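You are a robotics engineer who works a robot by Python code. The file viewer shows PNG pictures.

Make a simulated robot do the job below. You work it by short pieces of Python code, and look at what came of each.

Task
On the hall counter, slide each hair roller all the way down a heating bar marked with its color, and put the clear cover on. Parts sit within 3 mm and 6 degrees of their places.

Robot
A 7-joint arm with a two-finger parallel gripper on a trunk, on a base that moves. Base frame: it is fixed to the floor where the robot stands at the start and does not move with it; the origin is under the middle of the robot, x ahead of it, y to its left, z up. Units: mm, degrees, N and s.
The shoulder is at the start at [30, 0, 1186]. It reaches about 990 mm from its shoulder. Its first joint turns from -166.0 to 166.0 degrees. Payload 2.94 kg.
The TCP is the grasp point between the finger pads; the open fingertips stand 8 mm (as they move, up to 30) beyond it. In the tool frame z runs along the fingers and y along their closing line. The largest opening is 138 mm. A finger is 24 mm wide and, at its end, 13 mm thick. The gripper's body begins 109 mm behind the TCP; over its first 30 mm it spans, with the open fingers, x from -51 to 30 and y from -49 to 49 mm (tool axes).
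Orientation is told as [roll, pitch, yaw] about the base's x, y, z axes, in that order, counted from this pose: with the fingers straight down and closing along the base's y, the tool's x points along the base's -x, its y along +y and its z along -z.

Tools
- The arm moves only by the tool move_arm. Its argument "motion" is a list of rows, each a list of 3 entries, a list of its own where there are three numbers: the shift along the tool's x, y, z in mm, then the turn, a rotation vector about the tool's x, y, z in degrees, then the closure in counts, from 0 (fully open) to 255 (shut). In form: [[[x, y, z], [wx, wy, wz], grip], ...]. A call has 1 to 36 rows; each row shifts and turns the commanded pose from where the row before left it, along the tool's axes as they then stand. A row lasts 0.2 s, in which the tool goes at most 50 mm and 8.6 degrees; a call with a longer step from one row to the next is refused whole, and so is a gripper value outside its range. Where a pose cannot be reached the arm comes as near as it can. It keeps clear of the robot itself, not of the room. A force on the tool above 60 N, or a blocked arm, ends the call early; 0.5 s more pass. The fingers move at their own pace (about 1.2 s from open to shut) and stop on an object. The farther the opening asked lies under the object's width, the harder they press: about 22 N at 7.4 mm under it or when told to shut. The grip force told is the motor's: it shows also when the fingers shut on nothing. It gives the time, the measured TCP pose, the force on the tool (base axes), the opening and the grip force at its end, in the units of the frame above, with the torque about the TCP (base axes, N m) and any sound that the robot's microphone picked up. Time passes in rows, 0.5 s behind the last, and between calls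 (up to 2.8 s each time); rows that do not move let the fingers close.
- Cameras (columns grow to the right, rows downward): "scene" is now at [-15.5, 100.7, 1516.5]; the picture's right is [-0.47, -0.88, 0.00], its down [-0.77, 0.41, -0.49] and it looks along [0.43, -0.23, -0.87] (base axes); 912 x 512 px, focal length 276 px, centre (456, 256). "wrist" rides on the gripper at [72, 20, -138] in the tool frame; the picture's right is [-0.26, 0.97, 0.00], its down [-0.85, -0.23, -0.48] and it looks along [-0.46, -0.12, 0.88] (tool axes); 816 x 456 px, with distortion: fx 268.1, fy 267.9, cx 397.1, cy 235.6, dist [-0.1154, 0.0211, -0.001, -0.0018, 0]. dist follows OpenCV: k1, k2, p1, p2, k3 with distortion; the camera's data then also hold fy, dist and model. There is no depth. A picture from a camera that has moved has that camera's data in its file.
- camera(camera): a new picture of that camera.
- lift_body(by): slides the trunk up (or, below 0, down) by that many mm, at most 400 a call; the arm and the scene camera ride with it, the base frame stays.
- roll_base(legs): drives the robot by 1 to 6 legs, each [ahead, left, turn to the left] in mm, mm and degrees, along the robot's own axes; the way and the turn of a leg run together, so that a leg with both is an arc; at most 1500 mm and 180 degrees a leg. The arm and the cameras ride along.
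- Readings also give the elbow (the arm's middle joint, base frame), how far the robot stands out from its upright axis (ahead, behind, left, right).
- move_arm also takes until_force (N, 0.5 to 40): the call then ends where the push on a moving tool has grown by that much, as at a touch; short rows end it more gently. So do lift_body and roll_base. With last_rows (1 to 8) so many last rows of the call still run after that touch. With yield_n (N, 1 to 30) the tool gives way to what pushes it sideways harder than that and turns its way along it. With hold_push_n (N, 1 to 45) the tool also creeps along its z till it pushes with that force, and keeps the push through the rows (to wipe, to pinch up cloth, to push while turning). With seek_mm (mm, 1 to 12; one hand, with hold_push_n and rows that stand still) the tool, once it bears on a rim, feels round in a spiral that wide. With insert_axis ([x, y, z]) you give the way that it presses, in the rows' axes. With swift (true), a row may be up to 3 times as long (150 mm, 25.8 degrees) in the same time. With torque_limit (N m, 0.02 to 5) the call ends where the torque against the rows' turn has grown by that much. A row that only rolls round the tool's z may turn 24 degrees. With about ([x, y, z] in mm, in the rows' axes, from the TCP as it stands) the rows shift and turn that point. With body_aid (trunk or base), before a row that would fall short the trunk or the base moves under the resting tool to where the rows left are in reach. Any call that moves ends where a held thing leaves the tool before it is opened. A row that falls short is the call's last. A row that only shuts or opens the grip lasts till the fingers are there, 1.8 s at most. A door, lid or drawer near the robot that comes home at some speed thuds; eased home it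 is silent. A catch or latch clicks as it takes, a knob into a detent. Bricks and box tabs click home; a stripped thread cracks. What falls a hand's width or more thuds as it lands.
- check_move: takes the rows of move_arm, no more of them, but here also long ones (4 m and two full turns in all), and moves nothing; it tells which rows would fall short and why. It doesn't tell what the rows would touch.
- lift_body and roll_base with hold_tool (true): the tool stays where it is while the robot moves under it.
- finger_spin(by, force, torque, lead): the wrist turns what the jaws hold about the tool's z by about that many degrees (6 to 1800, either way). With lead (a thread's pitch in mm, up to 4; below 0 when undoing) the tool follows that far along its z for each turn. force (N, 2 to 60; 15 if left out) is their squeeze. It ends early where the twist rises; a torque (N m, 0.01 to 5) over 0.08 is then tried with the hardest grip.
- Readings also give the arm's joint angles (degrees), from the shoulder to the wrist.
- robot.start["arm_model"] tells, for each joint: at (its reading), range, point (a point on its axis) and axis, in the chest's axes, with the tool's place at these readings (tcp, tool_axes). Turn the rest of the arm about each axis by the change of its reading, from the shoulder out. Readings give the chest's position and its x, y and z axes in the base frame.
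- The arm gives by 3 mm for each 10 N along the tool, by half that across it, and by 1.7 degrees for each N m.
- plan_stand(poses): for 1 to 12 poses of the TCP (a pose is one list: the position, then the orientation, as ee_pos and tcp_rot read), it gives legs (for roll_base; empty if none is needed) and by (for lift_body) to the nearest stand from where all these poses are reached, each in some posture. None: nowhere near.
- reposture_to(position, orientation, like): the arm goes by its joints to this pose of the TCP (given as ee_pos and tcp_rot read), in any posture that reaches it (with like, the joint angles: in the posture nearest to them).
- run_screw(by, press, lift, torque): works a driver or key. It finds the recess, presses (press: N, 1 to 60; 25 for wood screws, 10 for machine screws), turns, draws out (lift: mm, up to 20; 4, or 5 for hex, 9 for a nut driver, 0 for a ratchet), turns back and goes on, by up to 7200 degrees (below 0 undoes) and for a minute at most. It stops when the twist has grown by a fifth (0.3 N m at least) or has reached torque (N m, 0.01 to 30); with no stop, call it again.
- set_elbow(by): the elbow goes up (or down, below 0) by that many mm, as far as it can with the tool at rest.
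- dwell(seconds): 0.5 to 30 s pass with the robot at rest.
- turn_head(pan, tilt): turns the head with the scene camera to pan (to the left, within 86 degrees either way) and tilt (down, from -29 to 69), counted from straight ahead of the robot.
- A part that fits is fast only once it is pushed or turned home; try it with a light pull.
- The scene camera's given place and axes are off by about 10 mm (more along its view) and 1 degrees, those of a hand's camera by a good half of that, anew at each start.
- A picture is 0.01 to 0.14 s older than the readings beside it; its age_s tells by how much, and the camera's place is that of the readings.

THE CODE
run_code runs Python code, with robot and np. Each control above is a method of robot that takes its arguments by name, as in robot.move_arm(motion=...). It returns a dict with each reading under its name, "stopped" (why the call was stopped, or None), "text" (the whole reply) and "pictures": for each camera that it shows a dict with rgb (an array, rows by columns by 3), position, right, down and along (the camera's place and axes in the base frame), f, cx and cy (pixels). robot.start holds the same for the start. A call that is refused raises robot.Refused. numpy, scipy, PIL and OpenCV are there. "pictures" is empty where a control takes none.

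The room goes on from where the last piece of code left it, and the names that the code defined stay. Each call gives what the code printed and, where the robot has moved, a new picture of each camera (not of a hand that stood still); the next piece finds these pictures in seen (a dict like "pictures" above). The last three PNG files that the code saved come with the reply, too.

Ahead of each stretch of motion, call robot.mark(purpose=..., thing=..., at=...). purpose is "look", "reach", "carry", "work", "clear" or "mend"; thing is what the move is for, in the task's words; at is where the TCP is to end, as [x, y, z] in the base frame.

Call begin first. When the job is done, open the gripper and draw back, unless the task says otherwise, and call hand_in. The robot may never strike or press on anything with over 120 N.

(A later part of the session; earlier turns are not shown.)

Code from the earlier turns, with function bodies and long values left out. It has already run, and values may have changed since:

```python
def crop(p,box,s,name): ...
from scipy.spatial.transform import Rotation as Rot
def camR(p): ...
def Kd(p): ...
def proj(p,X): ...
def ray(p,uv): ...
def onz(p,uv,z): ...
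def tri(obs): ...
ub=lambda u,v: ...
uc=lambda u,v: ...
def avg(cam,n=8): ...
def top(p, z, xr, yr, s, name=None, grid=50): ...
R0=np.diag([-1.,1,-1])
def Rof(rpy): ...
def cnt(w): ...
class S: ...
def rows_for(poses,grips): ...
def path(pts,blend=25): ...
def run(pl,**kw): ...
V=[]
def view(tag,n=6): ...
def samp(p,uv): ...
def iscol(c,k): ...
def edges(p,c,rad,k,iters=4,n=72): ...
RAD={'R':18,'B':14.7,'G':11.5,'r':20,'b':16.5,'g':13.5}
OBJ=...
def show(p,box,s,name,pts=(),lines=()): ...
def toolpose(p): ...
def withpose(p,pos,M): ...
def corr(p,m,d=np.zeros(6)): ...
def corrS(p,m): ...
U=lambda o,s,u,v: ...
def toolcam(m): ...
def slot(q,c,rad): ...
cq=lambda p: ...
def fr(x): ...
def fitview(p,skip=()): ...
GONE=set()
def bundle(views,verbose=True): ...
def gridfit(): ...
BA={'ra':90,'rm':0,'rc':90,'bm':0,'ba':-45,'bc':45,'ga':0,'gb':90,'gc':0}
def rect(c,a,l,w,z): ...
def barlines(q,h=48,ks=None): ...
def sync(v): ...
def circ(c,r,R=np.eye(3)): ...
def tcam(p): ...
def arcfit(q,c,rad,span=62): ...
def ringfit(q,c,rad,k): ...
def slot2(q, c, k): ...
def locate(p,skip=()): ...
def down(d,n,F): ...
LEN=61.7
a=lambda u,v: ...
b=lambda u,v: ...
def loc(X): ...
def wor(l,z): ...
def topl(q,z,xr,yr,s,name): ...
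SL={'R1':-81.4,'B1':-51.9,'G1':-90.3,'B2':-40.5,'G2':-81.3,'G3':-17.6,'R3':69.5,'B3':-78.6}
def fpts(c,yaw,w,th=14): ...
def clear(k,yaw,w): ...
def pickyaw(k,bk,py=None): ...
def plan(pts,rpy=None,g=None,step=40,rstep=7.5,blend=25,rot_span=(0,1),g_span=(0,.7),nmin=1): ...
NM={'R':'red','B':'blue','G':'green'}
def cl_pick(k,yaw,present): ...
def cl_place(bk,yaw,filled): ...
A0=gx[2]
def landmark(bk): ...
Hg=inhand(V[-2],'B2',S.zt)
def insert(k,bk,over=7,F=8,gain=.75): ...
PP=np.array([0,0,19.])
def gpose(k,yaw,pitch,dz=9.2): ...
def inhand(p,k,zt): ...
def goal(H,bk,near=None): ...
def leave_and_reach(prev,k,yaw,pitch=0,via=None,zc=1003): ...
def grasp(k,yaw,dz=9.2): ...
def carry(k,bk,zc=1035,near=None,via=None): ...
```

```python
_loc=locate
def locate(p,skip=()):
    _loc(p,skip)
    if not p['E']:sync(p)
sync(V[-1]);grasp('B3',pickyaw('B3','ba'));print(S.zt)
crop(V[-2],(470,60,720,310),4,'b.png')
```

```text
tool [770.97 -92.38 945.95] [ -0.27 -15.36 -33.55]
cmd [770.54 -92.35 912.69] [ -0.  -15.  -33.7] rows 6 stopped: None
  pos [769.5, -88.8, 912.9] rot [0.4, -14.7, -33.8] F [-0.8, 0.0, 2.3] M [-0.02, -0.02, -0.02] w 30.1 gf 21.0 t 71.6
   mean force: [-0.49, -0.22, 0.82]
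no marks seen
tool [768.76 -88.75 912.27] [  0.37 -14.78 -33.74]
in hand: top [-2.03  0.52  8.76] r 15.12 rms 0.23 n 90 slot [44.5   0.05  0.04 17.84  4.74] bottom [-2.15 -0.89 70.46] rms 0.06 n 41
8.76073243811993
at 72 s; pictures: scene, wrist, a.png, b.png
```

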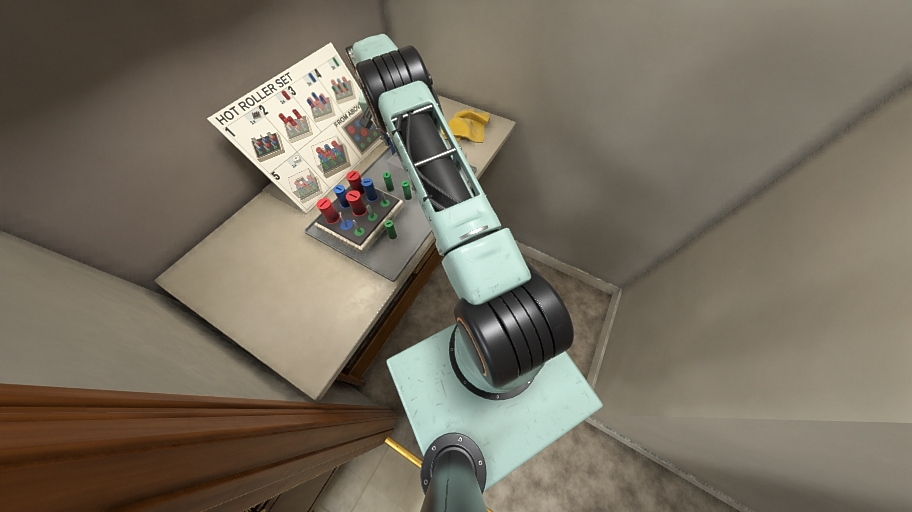

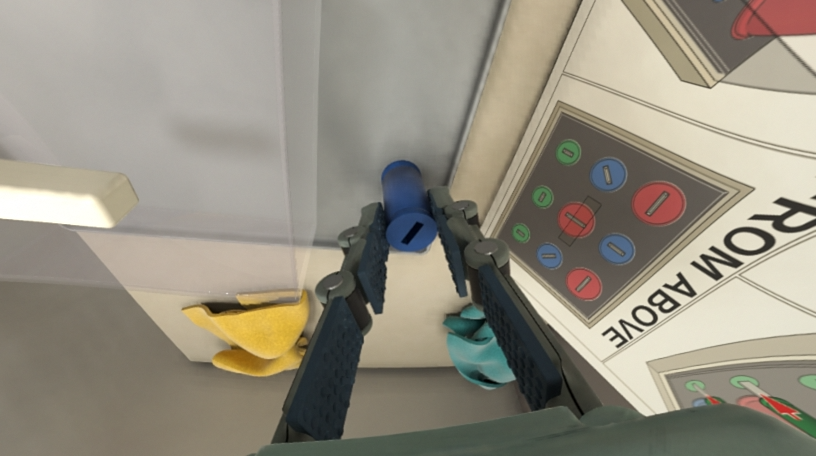

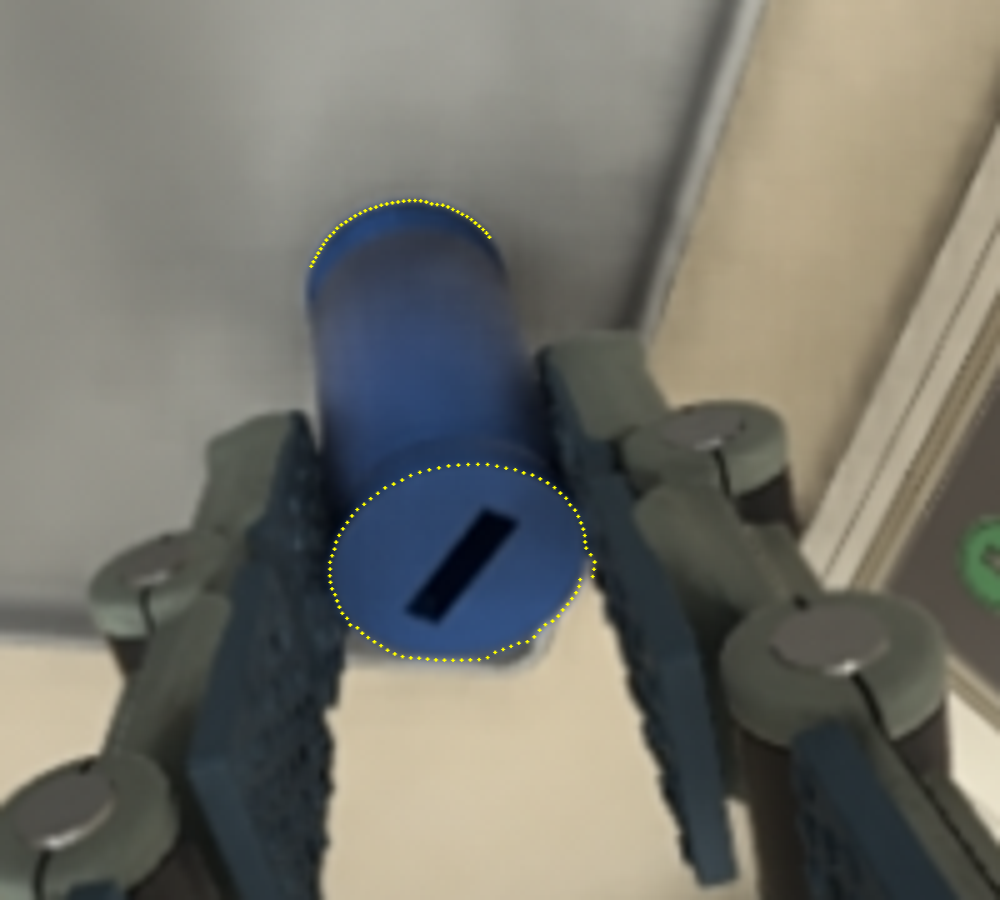

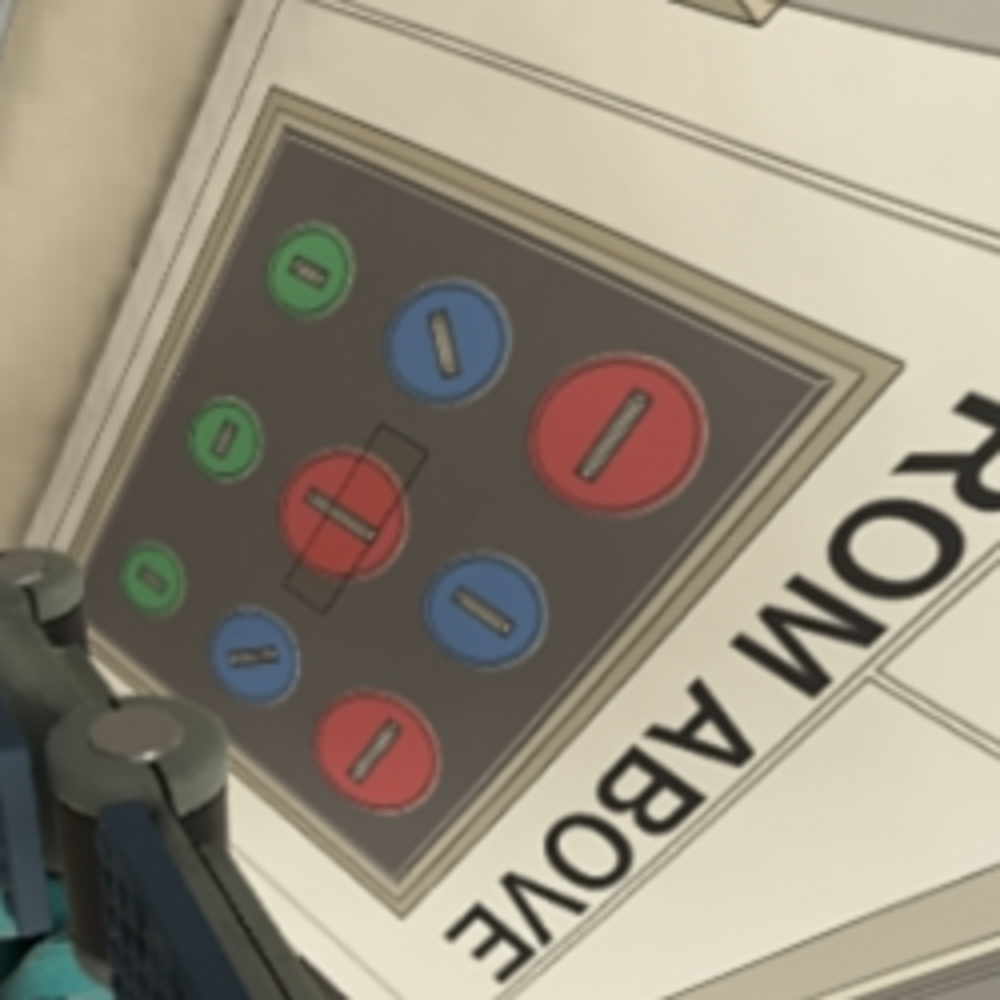

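```python
carry('B3','ba',zc=1038)
```

```text
cmd [ 518.47  146.46 1010.53] [  1.36 -14.89  31.38] rows 17 stopped: None
  pos [518.8, 145.8, 1011.3] rot [1.4, -14.3, 31.1] F [0.7, -0.6, 0.2] M [-0.01, 0.03, 0.03] w 30.1 gf 21.5 t 75.5
d [-0.65 -0.76 -0.05  0.05  0.06  0.09] G10.05 G20.04 G30.05 ga0.02 gb0.05 gc0.06 Rrm0.10 Rrc0.24 Bbc0.16
tool [ 518.84  144.21 1011.83] [  1.45 -14.42  31.22]
in hand: top [-1.8   0.42  8.76] r 14.97 rms 0.15 n 90 slot [44.6  -0.04  0.18 17.95  4.72] bottom [-2.08 -0.92 70.46] rms 0.06 n 41
bottom off bar [-0.22 -2.53 10.25] yaw off -0.61 seat [518.63 146.68 952.25]
at 75 s; pictures: scene, wrist, a.png
```

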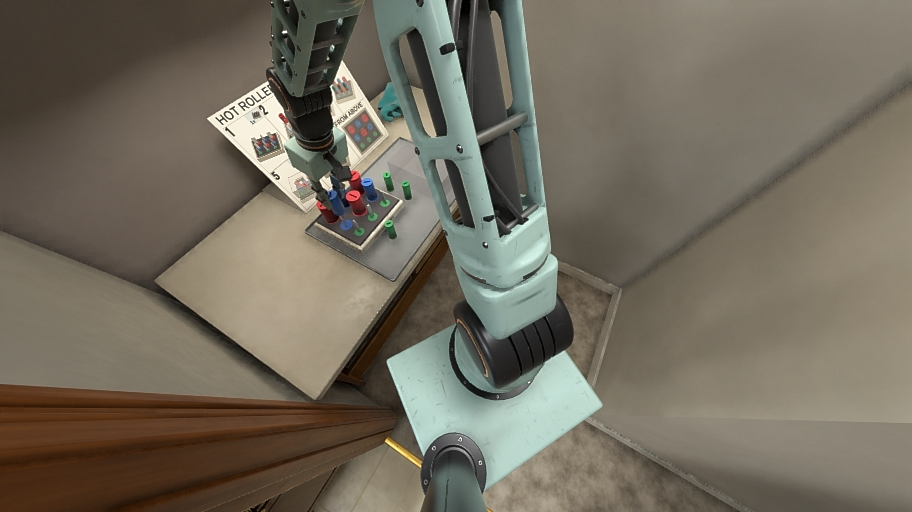

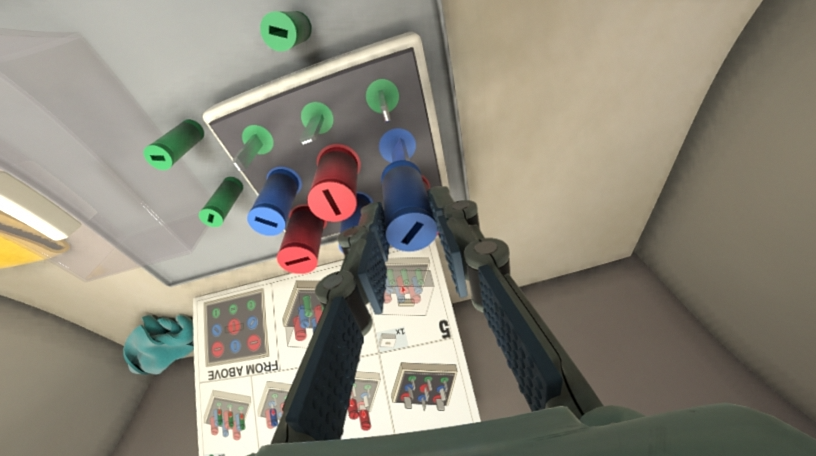

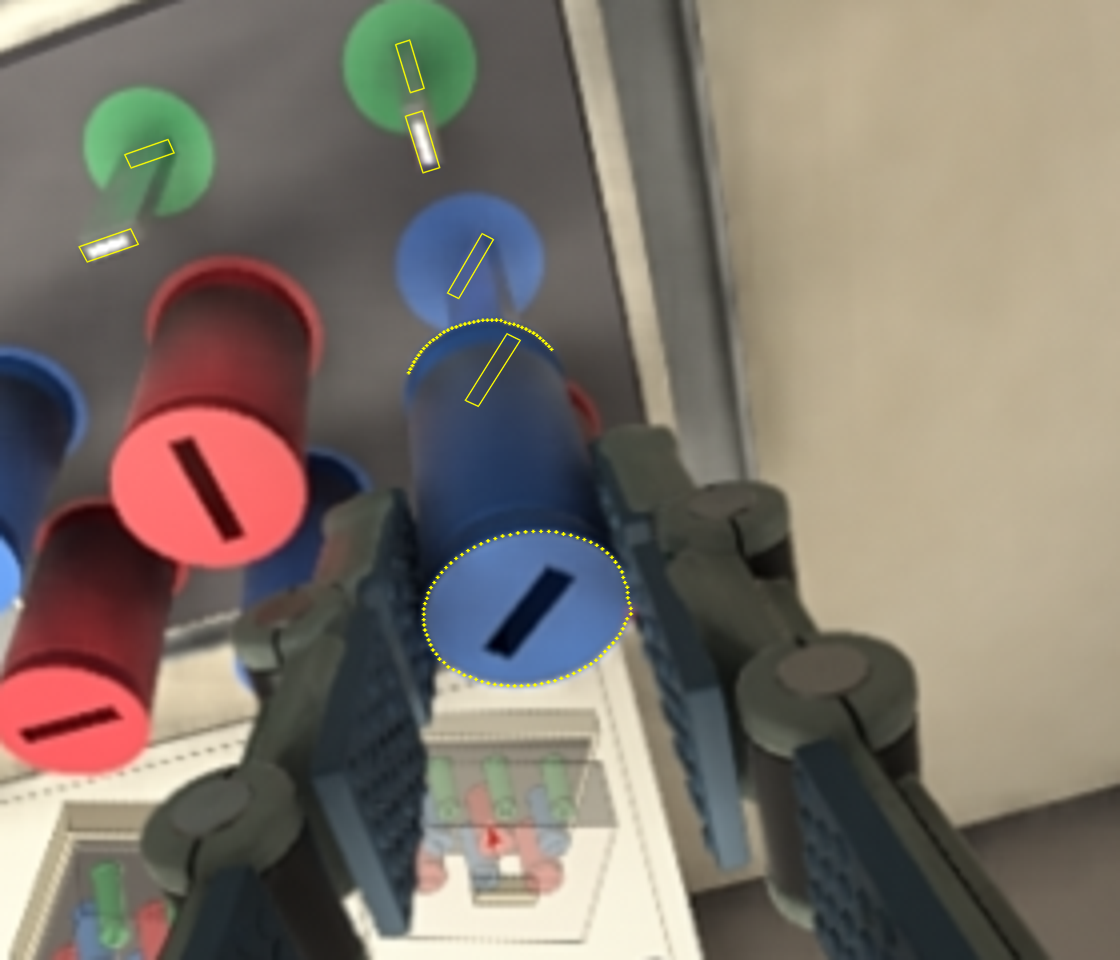

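```python
insert('B3','ba',gain=.85)
```

```text
bottom off bar [-0.22 -2.53 10.25] yaw off -0.61 seat [518.63 146.68 952.25]
cmd [518.6  146.3  945.25] [  1.28 -14.73  31.5 ] rows 20 stopped: stopped in row 20: the force on the tool changed by as much as was asked; the commanded pose now lies on the row's line, as far along as the tool got
  pos [518.6, 148.1, 953.2] rot [1.3, -15.2, 31.6] F [-0.1, 0.1, 0.2] M [0.02, -0.03, 0.02] w 30.1 gf 21.5 t 79.9
d [-1.1  -0.67  0.13  0.06  0.    0.04] G10.01 G20.04 G30.09 ga0.13 gb0.08 gc0.07 Rrm0.16 Rra0.23 Rrc0.13 Bbc0.18
tool [517.94 146.87 952.84] [  1.28 -15.12  31.73]
in hand: top [-2.17  0.38  8.76] r 15.03 rms 0.09 n 90 slot [44.86  0.13  0.15 17.9   4.71] bottom [-0.27  0.34 70.46] rms 0.26 n 41
bottom rel. seat [-2.52  0.56  0.66]
at 80 s; pictures: scene, wrist, a.png
```

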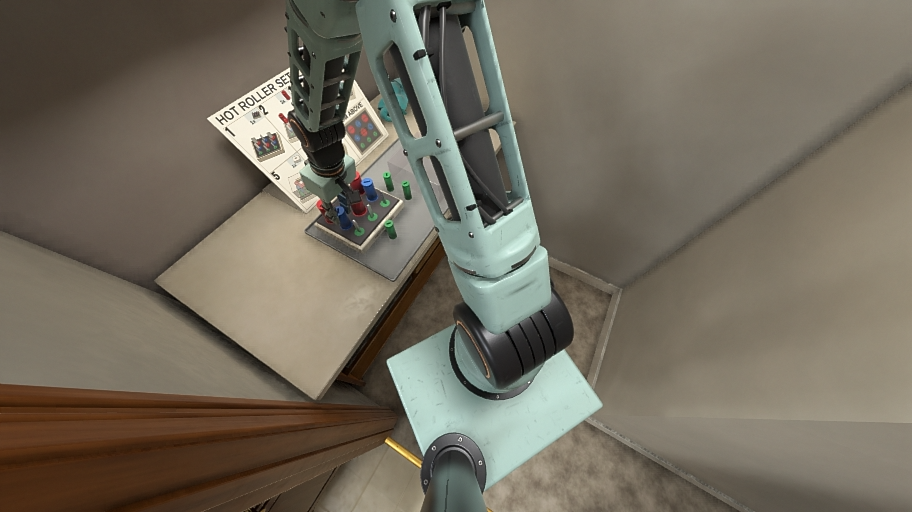

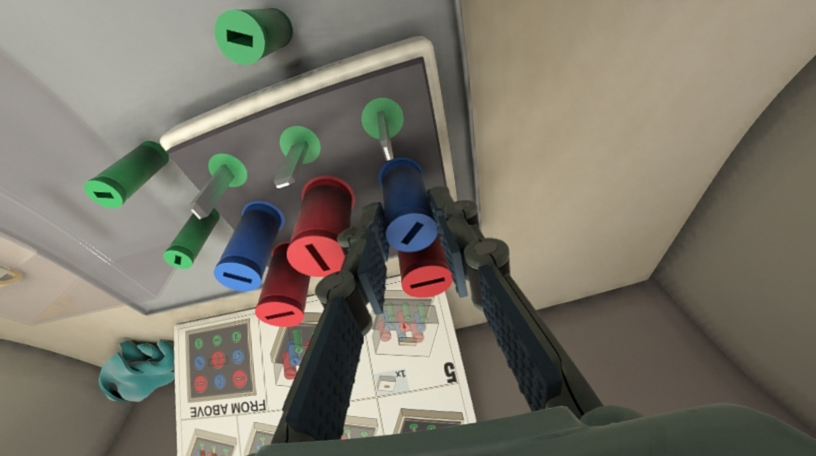

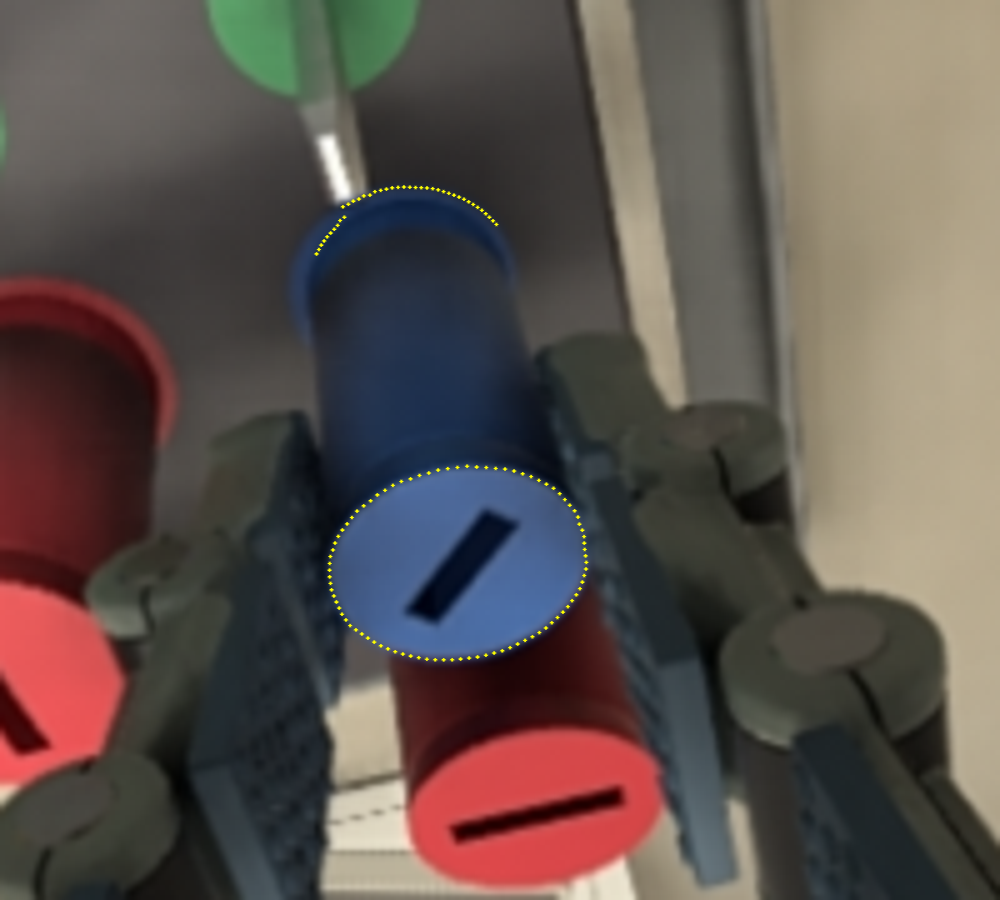

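```python
if leave_and_reach('B3','G1',pickyaw('G1','gb'),zc=998): grasp('G1',pickyaw('G1','gb'))
```

```text
cmd [517.94 146.87 952.84] [  1.28 -15.12  31.73] rows 1 stopped: None
  pos [517.7, 147.8, 952.1] rot [1.3, -15.2, 31.6] F [-0.3, 0.6, -0.4] M [-0.04, 0.01, -0.03] w 35.9 gf 0.0 t 80.6
   mean force: [-0.38, -0.02, 0.12]
cmd [456.8   47.38 947.34] [ 0.   0.  -0.3] rows 8 stopped: None
  pos [456.1, 49.2, 945.9] rot [-0.1, 0.4, -0.5] F [-0.5, 0.8, -0.3] M [-0.02, 0.02, -0.03] w 35.9 gf 0.0 t 82.5
d [-0.01  0.77  0.05  0.01  0.01  0.04] G30.11 ga0.06 gc0.15 Rra0.19 Rrc0.38 Bbc0.09
tool [456.26  48.89 947.04] [-0.12  0.45 -0.4 ]
G1 at [456.91  47.31 904.14] r 11.61 was [456.8   47.38 904.14] slot [-89.61  -0.01  -0.12  11.84   4.74] was -90.3
cmd [456.78  47.63 913.34] [0.   0.   0.39] rows 6 stopped: None
  pos [458.0, 47.2, 914.7] rot [0.0, -0.1, 0.4] F [-1.2, -0.1, 1.2] M [0.02, 0.01, 0.01] w 23.0 gf 21.4 t 84.7
   mean force: [-0.16, -0.03, 0.07]
d [-0.4  -0.14  0.46  0.04  0.    0.03] G30.16 ga0.13 gc0.12 Rra0.20 Bbc0.15
tool [457.1   46.95 914.25] [-0.02 -0.31  0.49]
in hand: top [ 0.21 -0.15 10.11] r 11.57 rms 0.07 n 85 slot [-89.28  -0.03  -0.05  12.01   4.81] bottom [ 0.63  0.39 71.81] rms 0.06 n 41
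at 85 s; pictures: scene, wrist, a.png
```

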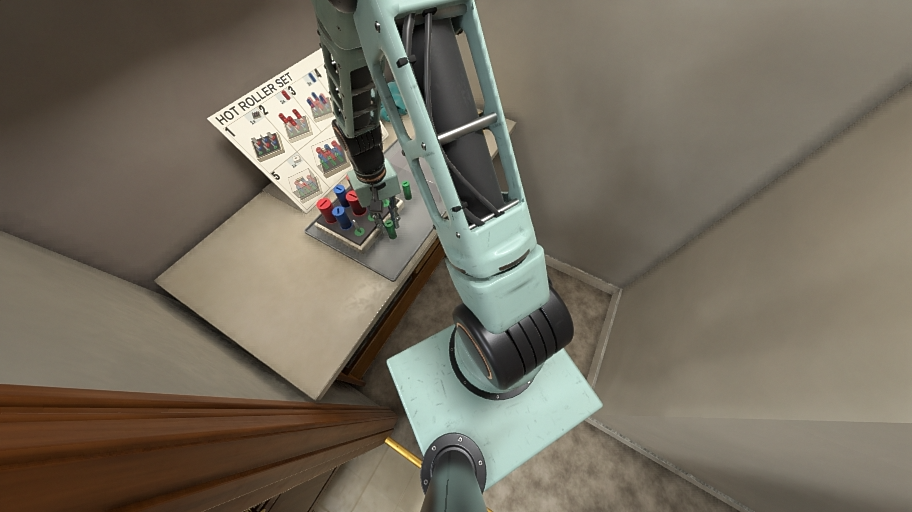

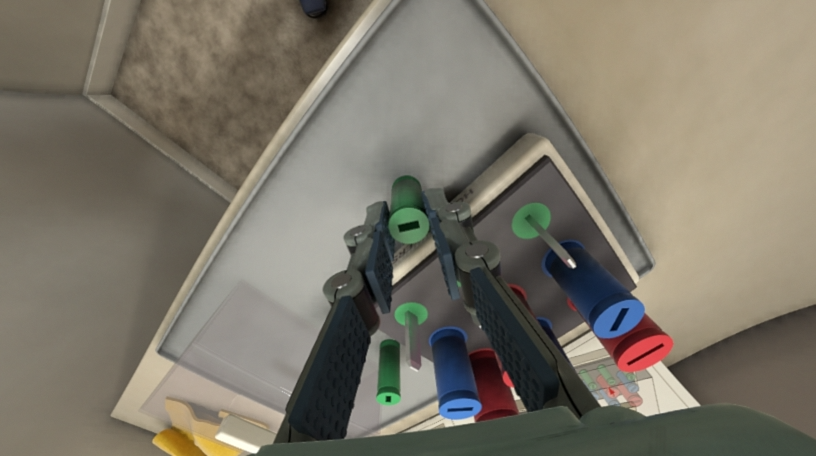

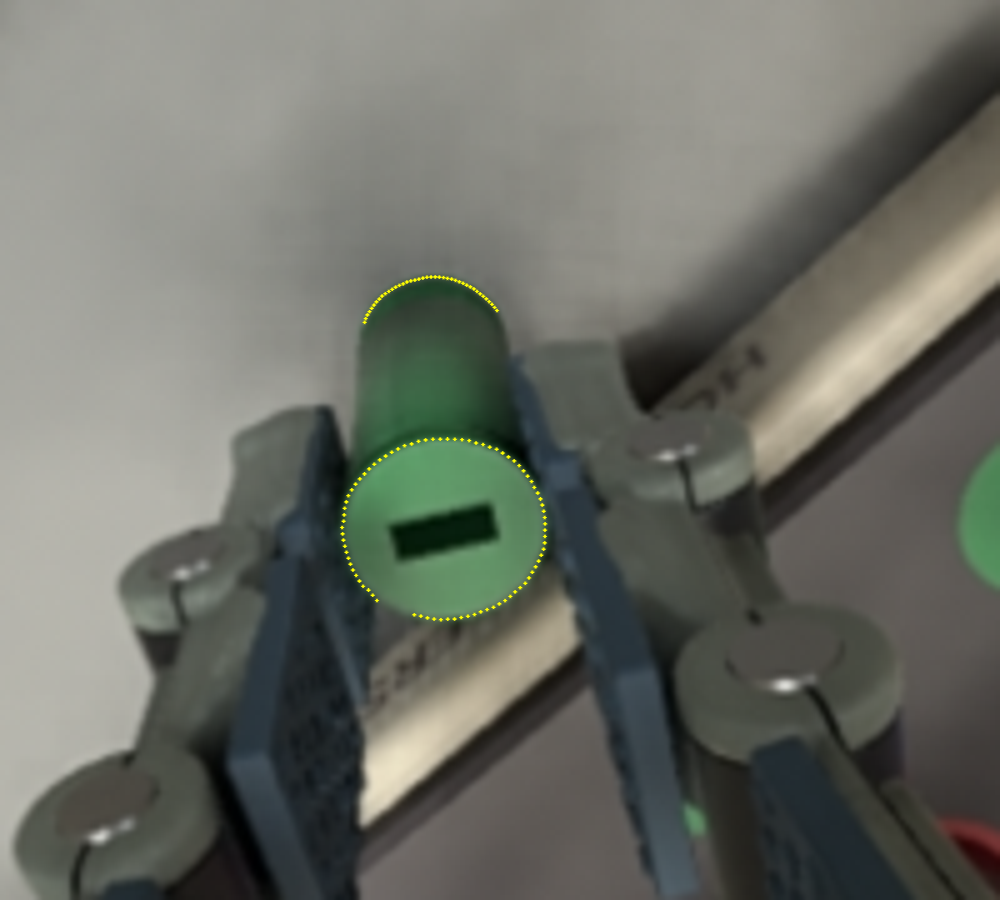

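```python
carry('G1','gb',zc=1026)
```

```text
cmd [ 516.05   77.37 1012.51] [-0.5  -0.39 32.96] rows 8 stopped: None
  pos [516.6, 77.6, 1012.4] rot [-0.5, -0.5, 32.7] F [-0.4, -0.4, -0.4] M [-0.01, -0.02, 0.0] w 23.0 gf 21.8 t 86.7
d [-0.14  0.44  0.62  0.02 -0.03  0.03] G20.03 G30.06 ga0.01 gc0.02 Rrm0.07
tool [ 515.98   77.9  1012.94] [-0.55 -0.4  32.84]
in hand: top [ 0.23 -0.18 10.11] r 11.51 rms 0.08 n 90 slot [-89.22  -0.     0.03  12.07   4.86] bottom [ 0.75  0.39 71.81] rms 0.08 n 41
bottom off bar [-0.12  0.42  9.42] yaw off -0.17 seat [516.03  77.4  954.22]
at 87 s; pictures: scene, wrist, a.png
```

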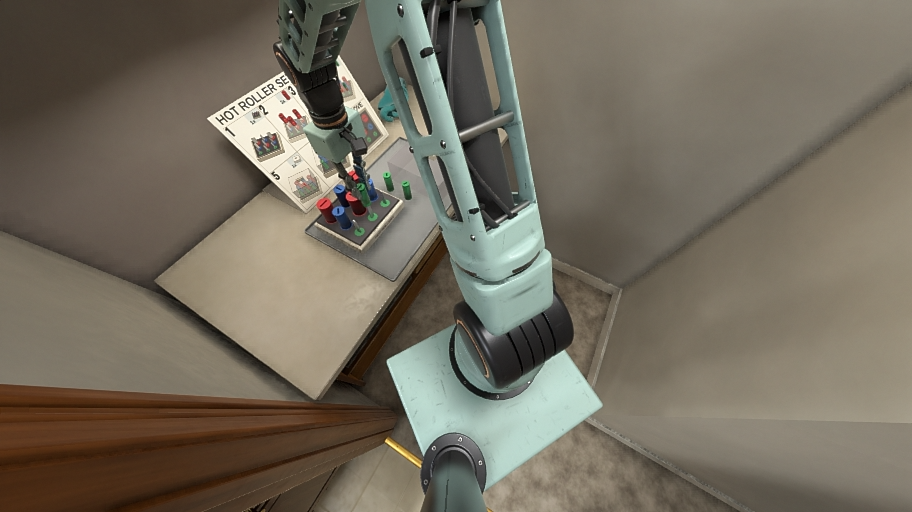

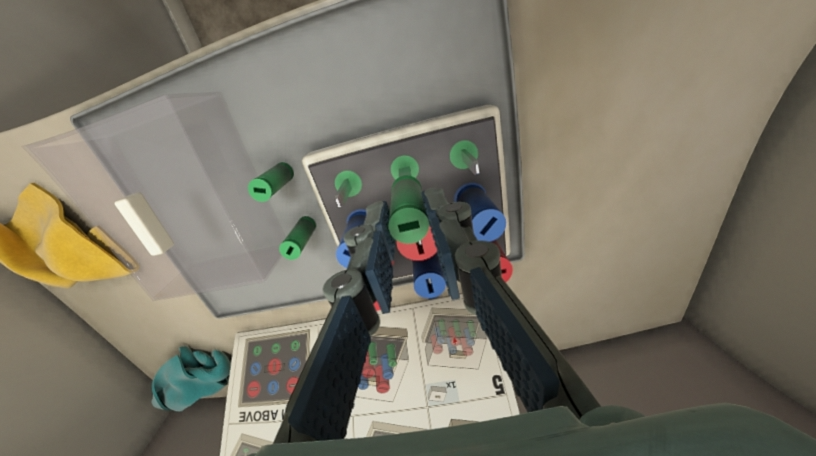

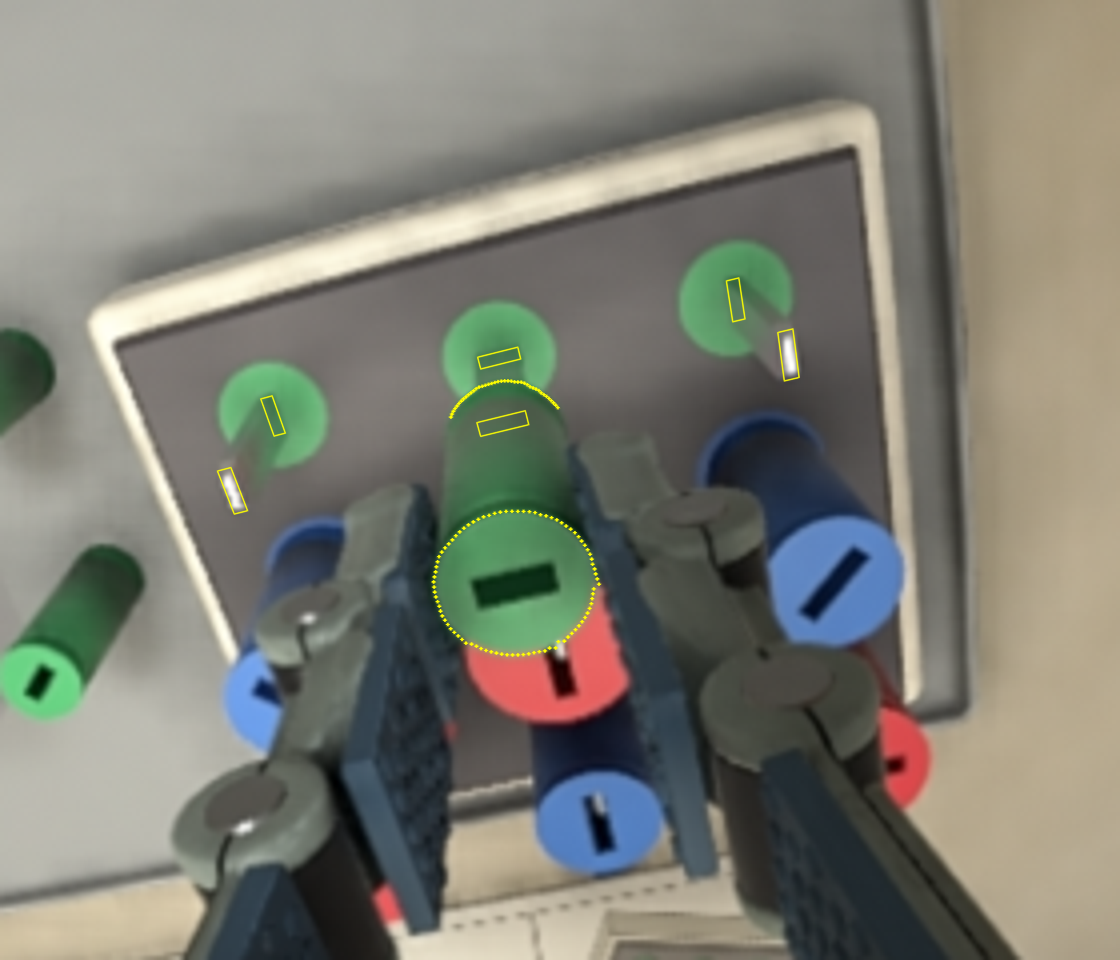

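```python
insert('G1','gb');landmark('bm');landmark('ba');print(S.last['joint angles'])
```

```text
bottom off bar [-0.12  0.42  9.42] yaw off -0.17 seat [516.03  77.4  954.22]
cmd [516.    77.5  947.22] [-0.52 -0.48 33.02] rows 20 stopped: stopped in row 19: the force on the tool changed by as much as was asked; the commanded pose now lies on the row's line, as far along as the tool got
  pos [516.0, 76.8, 952.7] rot [-0.4, -0.4, 33.2] F [-1.7, 2.0, 0.9] M [0.05, 0.04, 0.02] w 23.0 gf 21.2 t 90.9
d [-0.88  0.26  0.93 -0.02  0.02  0.01] G20.02 G30.06 ga0.04 gc0.07 Rrm0.09 Rrc0.53
tool [516.4   76.77 954.2 ] [-0.46 -0.48 33.28]
in hand: top [ 0.06 -0.13 10.11] r 11.57 rms 0.07 n 90 slot [-88.99   0.11  -0.02  12.16   4.87] bottom [ 0.81  0.44 71.81] rms 0.09 n 41
bottom rel. seat [ 0.25 -0.55 -0.02]
bm top off bar [-0.34 -0.67] sd [0.06 0.02] 2 tri 
ba top off bar [-0.28  0.5 ] sd [0.01 0.04] 2 tri 
[-1.2, 34.7, 10.2, 103.9, -9.0, 41.7, -16.8]
at 91 s; pictures: scene, wrist, a.png
```

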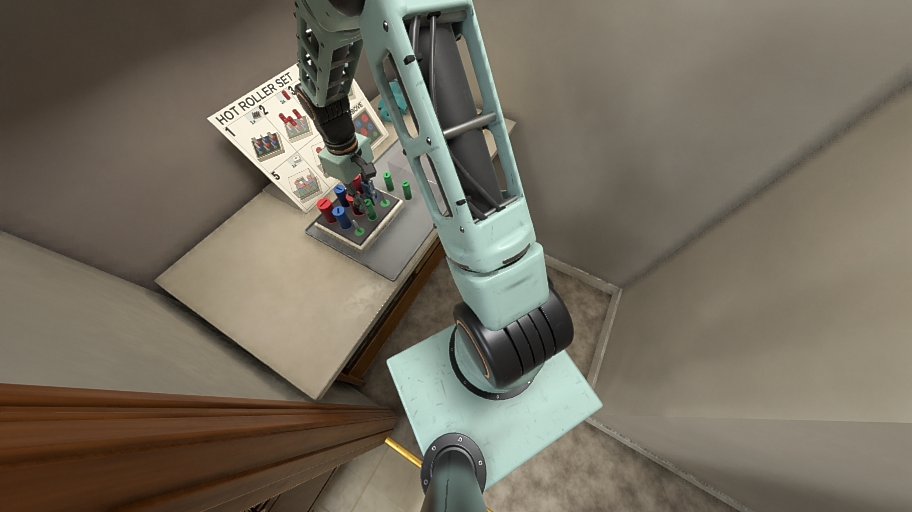

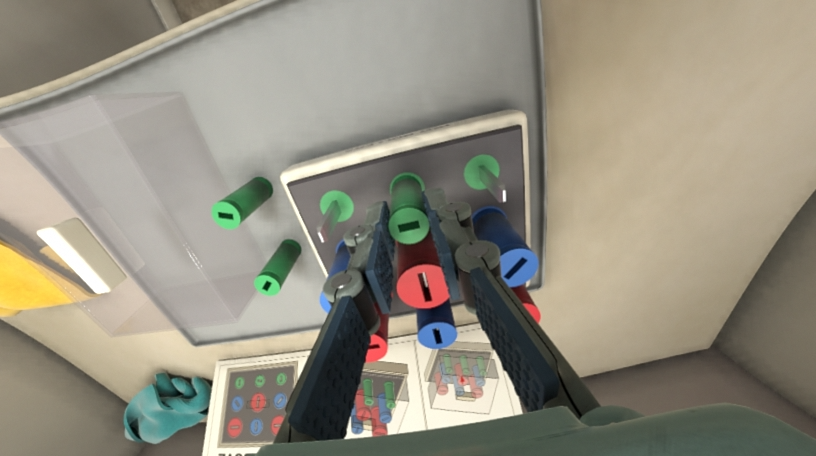

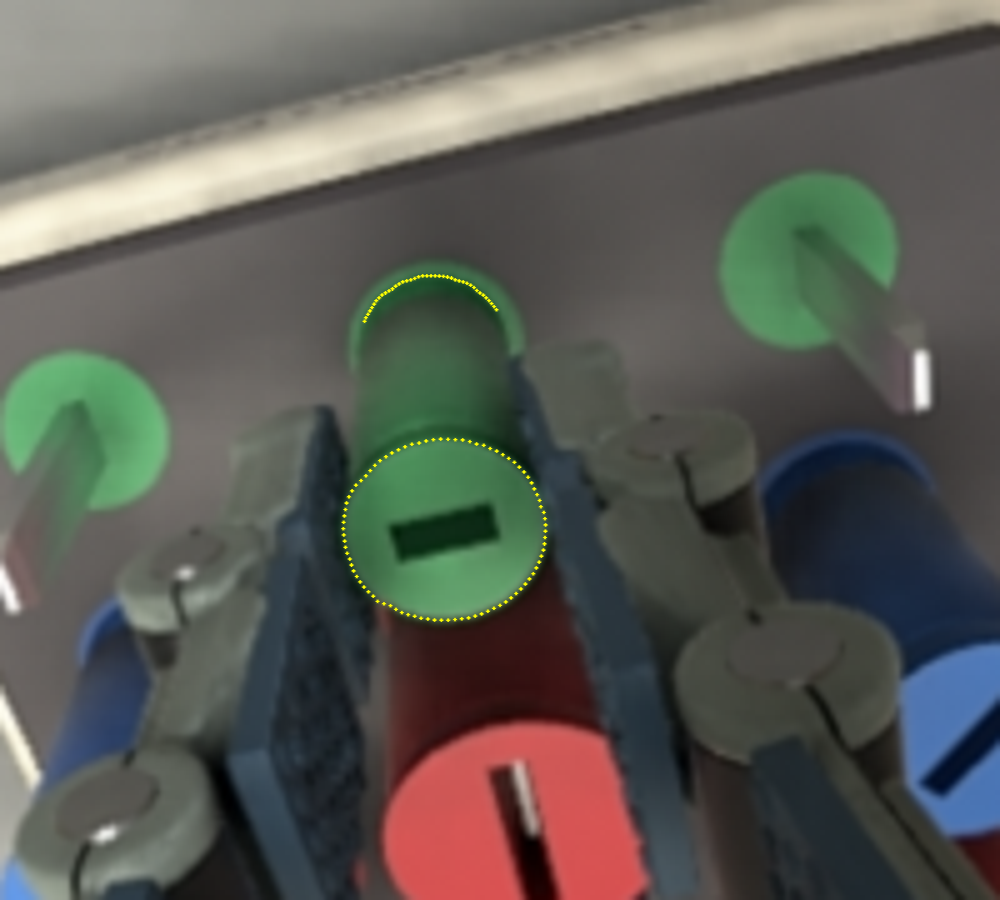

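```python
def py2(): return 115+(pickyaw('G2','ga')+17-115+90)%180-90
print(py2())
if leave_and_reach('G1','G2',py2(),zc=998): grasp('G2',py2())
```

```text
115.69999999999999
cmd [516.4   76.77 954.2 ] [-0.46 -0.48 33.28] rows 1 stopped: None
  pos [517.4, 75.8, 952.5] rot [-0.3, -0.4, 33.1] F [-0.5, 0.4, 0.9] M [-0.01, -0.04, 0.01] w 30.3 gf 0.1 t 91.5
   mean force: [-0.76, 0.75, 0.69]
cmd [569.89 -49.99 947.34] [  0.    0.  115.7] rows 19 stopped: None
  pos [569.7, -49.1, 945.9] rot [0.1, -0.1, 115.3] F [-0.1, -0.5, 0.1] M [-0.03, 0.01, -0.01] w 33.7 gf 0.1 t 95.7
d [-0.46 -0.89  0.47  0.06  0.06 -0.01] G30.03 gc0.05 Rrm0.09 Rra0.09 Bbc0.10 Bba0.06
tool [571.93 -50.7  946.17] [  0.06  -0.17 115.44]
G2 at [569.84 -50.1  904.14] r 11.56 was [569.89 -49.99 904.14] slot [-80.95   0.1    0.07  11.8    4.67] was -81.3
cmd [570.26 -50.22 913.34] [  0.    -0.   116.05] rows 6 stopped: None
  pos [567.9, -50.0, 911.6] rot [-0.1, 0.1, 115.7] F [0.8, 0.7, 0.3] M [0.0, -0.05, -0.04] w 23.4 gf 15.5 t 97.4
   mean force: [-0.16, -0.27, -0.17]
d [-0.18 -1.22 -0.27  0.04 -0.03  0.  ] G30.03 gc0.09 Rrm0.23 Rrc0.68 Bbc0.19
tool [569.38 -51.2  911.86] [ -0.14   0.18 115.93]
in hand: top [-0.86  0.33  7.72] r 11.56 rms 0.07 n 70 slot [16.79  0.05 -0.13 11.96  4.69] bottom [-1.05 -0.56 69.42] rms 0.24 n 41
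at 97 s; pictures: scene, wrist, a.png
```

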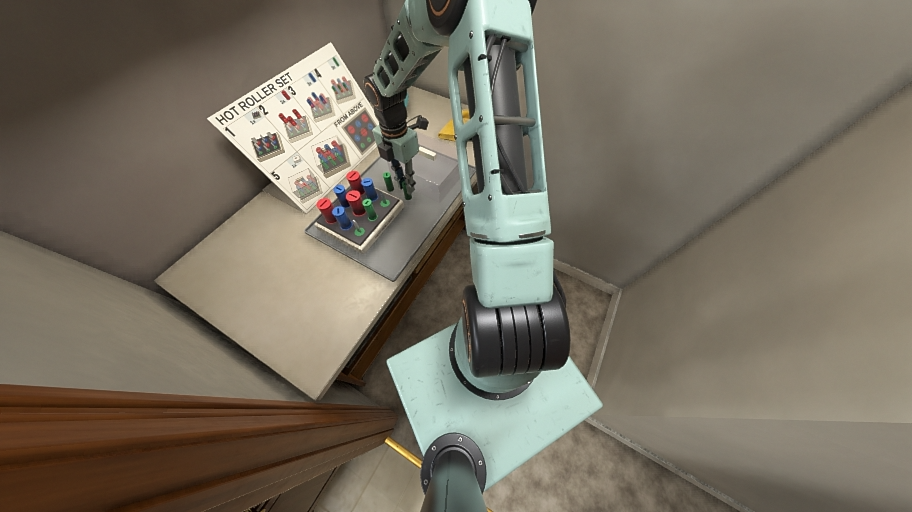

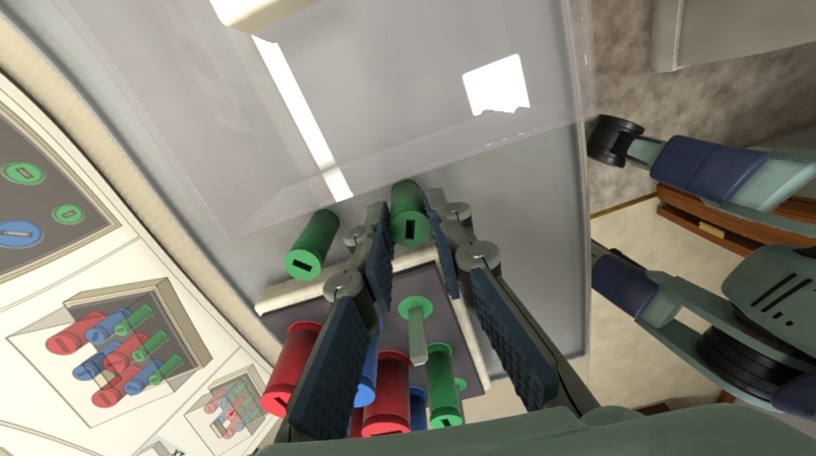

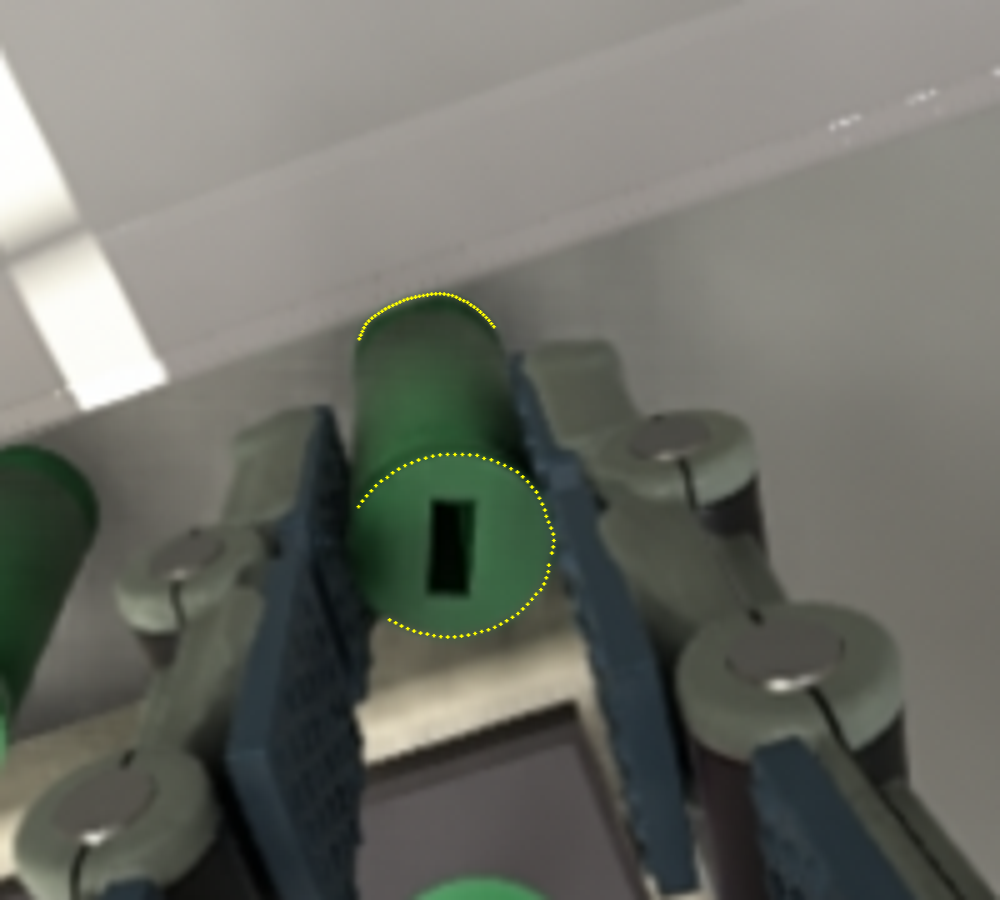

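```python
carry('G2','ga',zc=1034)
```

```text
cmd [ 484.87  125.22 1010.12] [ 0.83  0.17 49.03] rows 14 stopped: None
  pos [484.2, 127.1, 1009.9] rot [0.9, -0.1, 49.0] F [-0.9, 0.2, 0.3] M [-0.06, 0.02, 0.02] w 23.4 gf 21.1 t 100.7
d [-0.68 -0.9   0.23  0.01  0.05 -0.06] G30.06 gc0.04 Rrm0.18 Rra0.17 Rrc0.31 Bbc0.17
tool [ 483.83  126.83 1011.49] [ 0.93  0.02 49.07]
in hand: top [-0.88  0.31  7.72] r 11.64 rms 0.12 n 90 slot [17.    0.03 -0.03 11.96  4.87] bottom [-0.77 -0.67 69.42] rms 0.06 n 41
bottom off bar [-1.11  1.56 10.37] yaw off -0.17 seat [484.83 125.18 951.82]
at 101 s; pictures: scene, wrist, a.png
```

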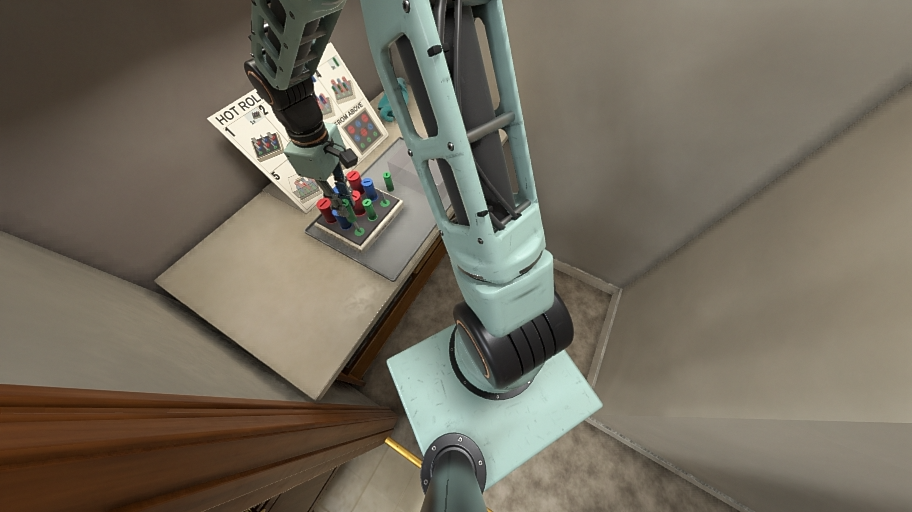

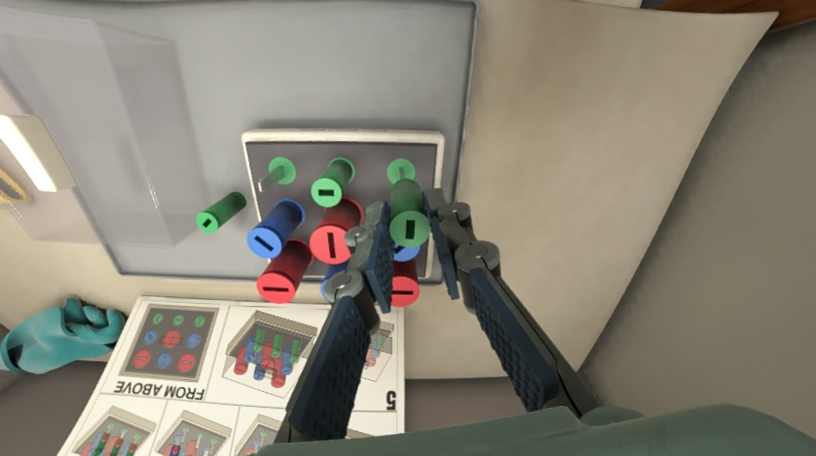

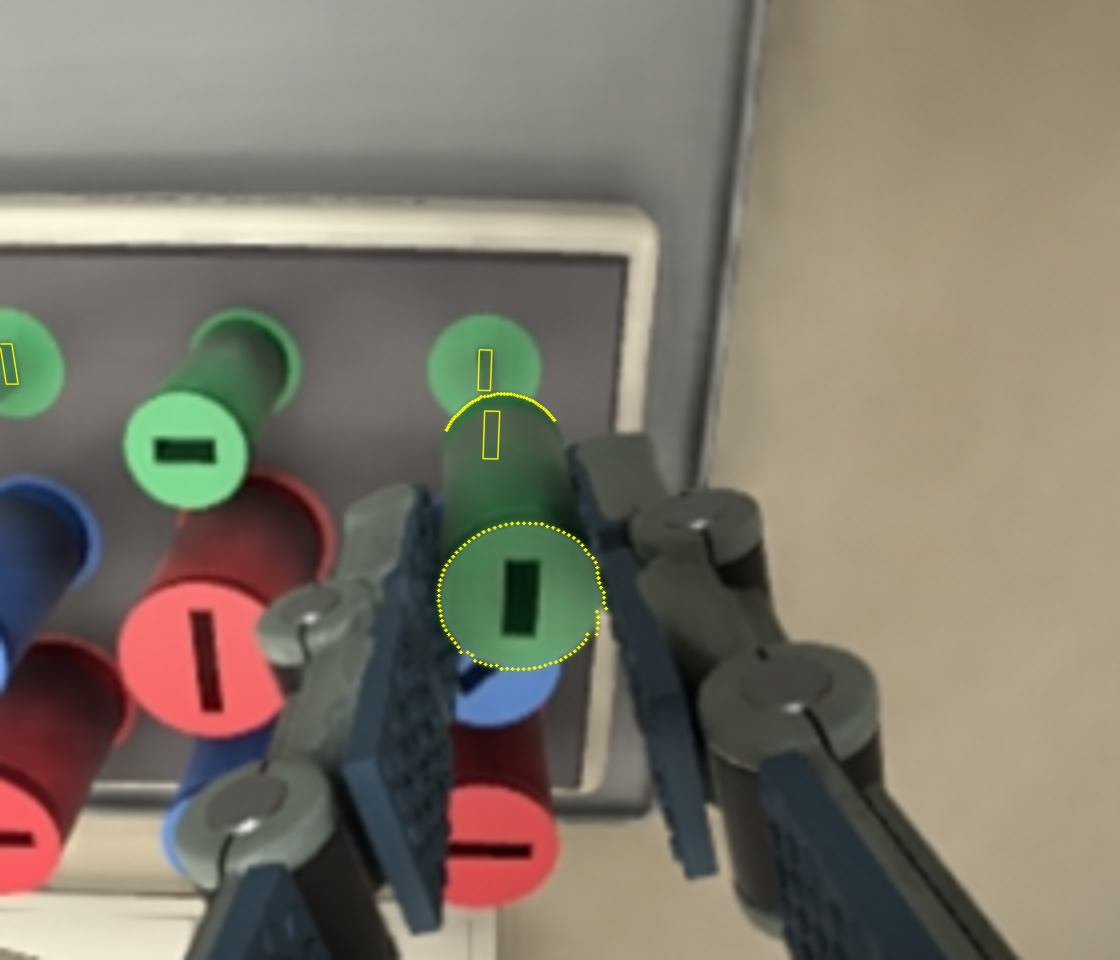

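```python
locate(V[-1]);insert('G2','ga',gain=.8);landmark('gb')
```

```text
d [-0.71 -0.97  0.34  0.01  0.06 -0.04] G30.05 ga0.09 gc0.05 Rrm0.16 Rra0.21 Rrc0.29 Bbc0.17
tool [ 483.75  126.8  1011.59] [ 0.95  0.02 49.09]
bottom off bar [-1.2   1.53 10.47] yaw off -0.15 seat [484.83 125.18 951.82]
cmd [484.59 125.49 944.82] [ 0.91 -0.1  49.24] rows 20 stopped: stopped in row 20: the force on the tool changed by as much as was asked; the commanded pose now lies on the row's line, as far along as the tool got
  pos [484.7, 125.7, 950.6] rot [0.9, 0.0, 49.1] F [0.5, 0.5, 0.1] M [-0.02, -0.02, 0.03] w 23.4 gf 21.3 t 105.2
d [-1.4  -0.07 -0.32  0.02  0.05 -0.08] G30.09 gc0.09 Rrm0.14 Rra0.18 Rrc0.36 Bbc0.16 Bba0.02
tool [485.   124.58 951.38] [ 0.93 -0.01 49.14]
in hand: top [-0.98  0.25  7.72] r 11.64 rms 0.08 n 90 slot [17.39  0.25  0.07 11.98  5.03] bottom [-0.83 -0.41 69.42] rms 0.06 n 38
bottom rel. seat [-0.07 -0.46 -0.44]
gb top off bar [ 0.24 -0.54] sd [0.14 0.16] 4 tri [ 0.18 -0.48 62.  ]
at 105 s; pictures: scene, wrist, a.png
```

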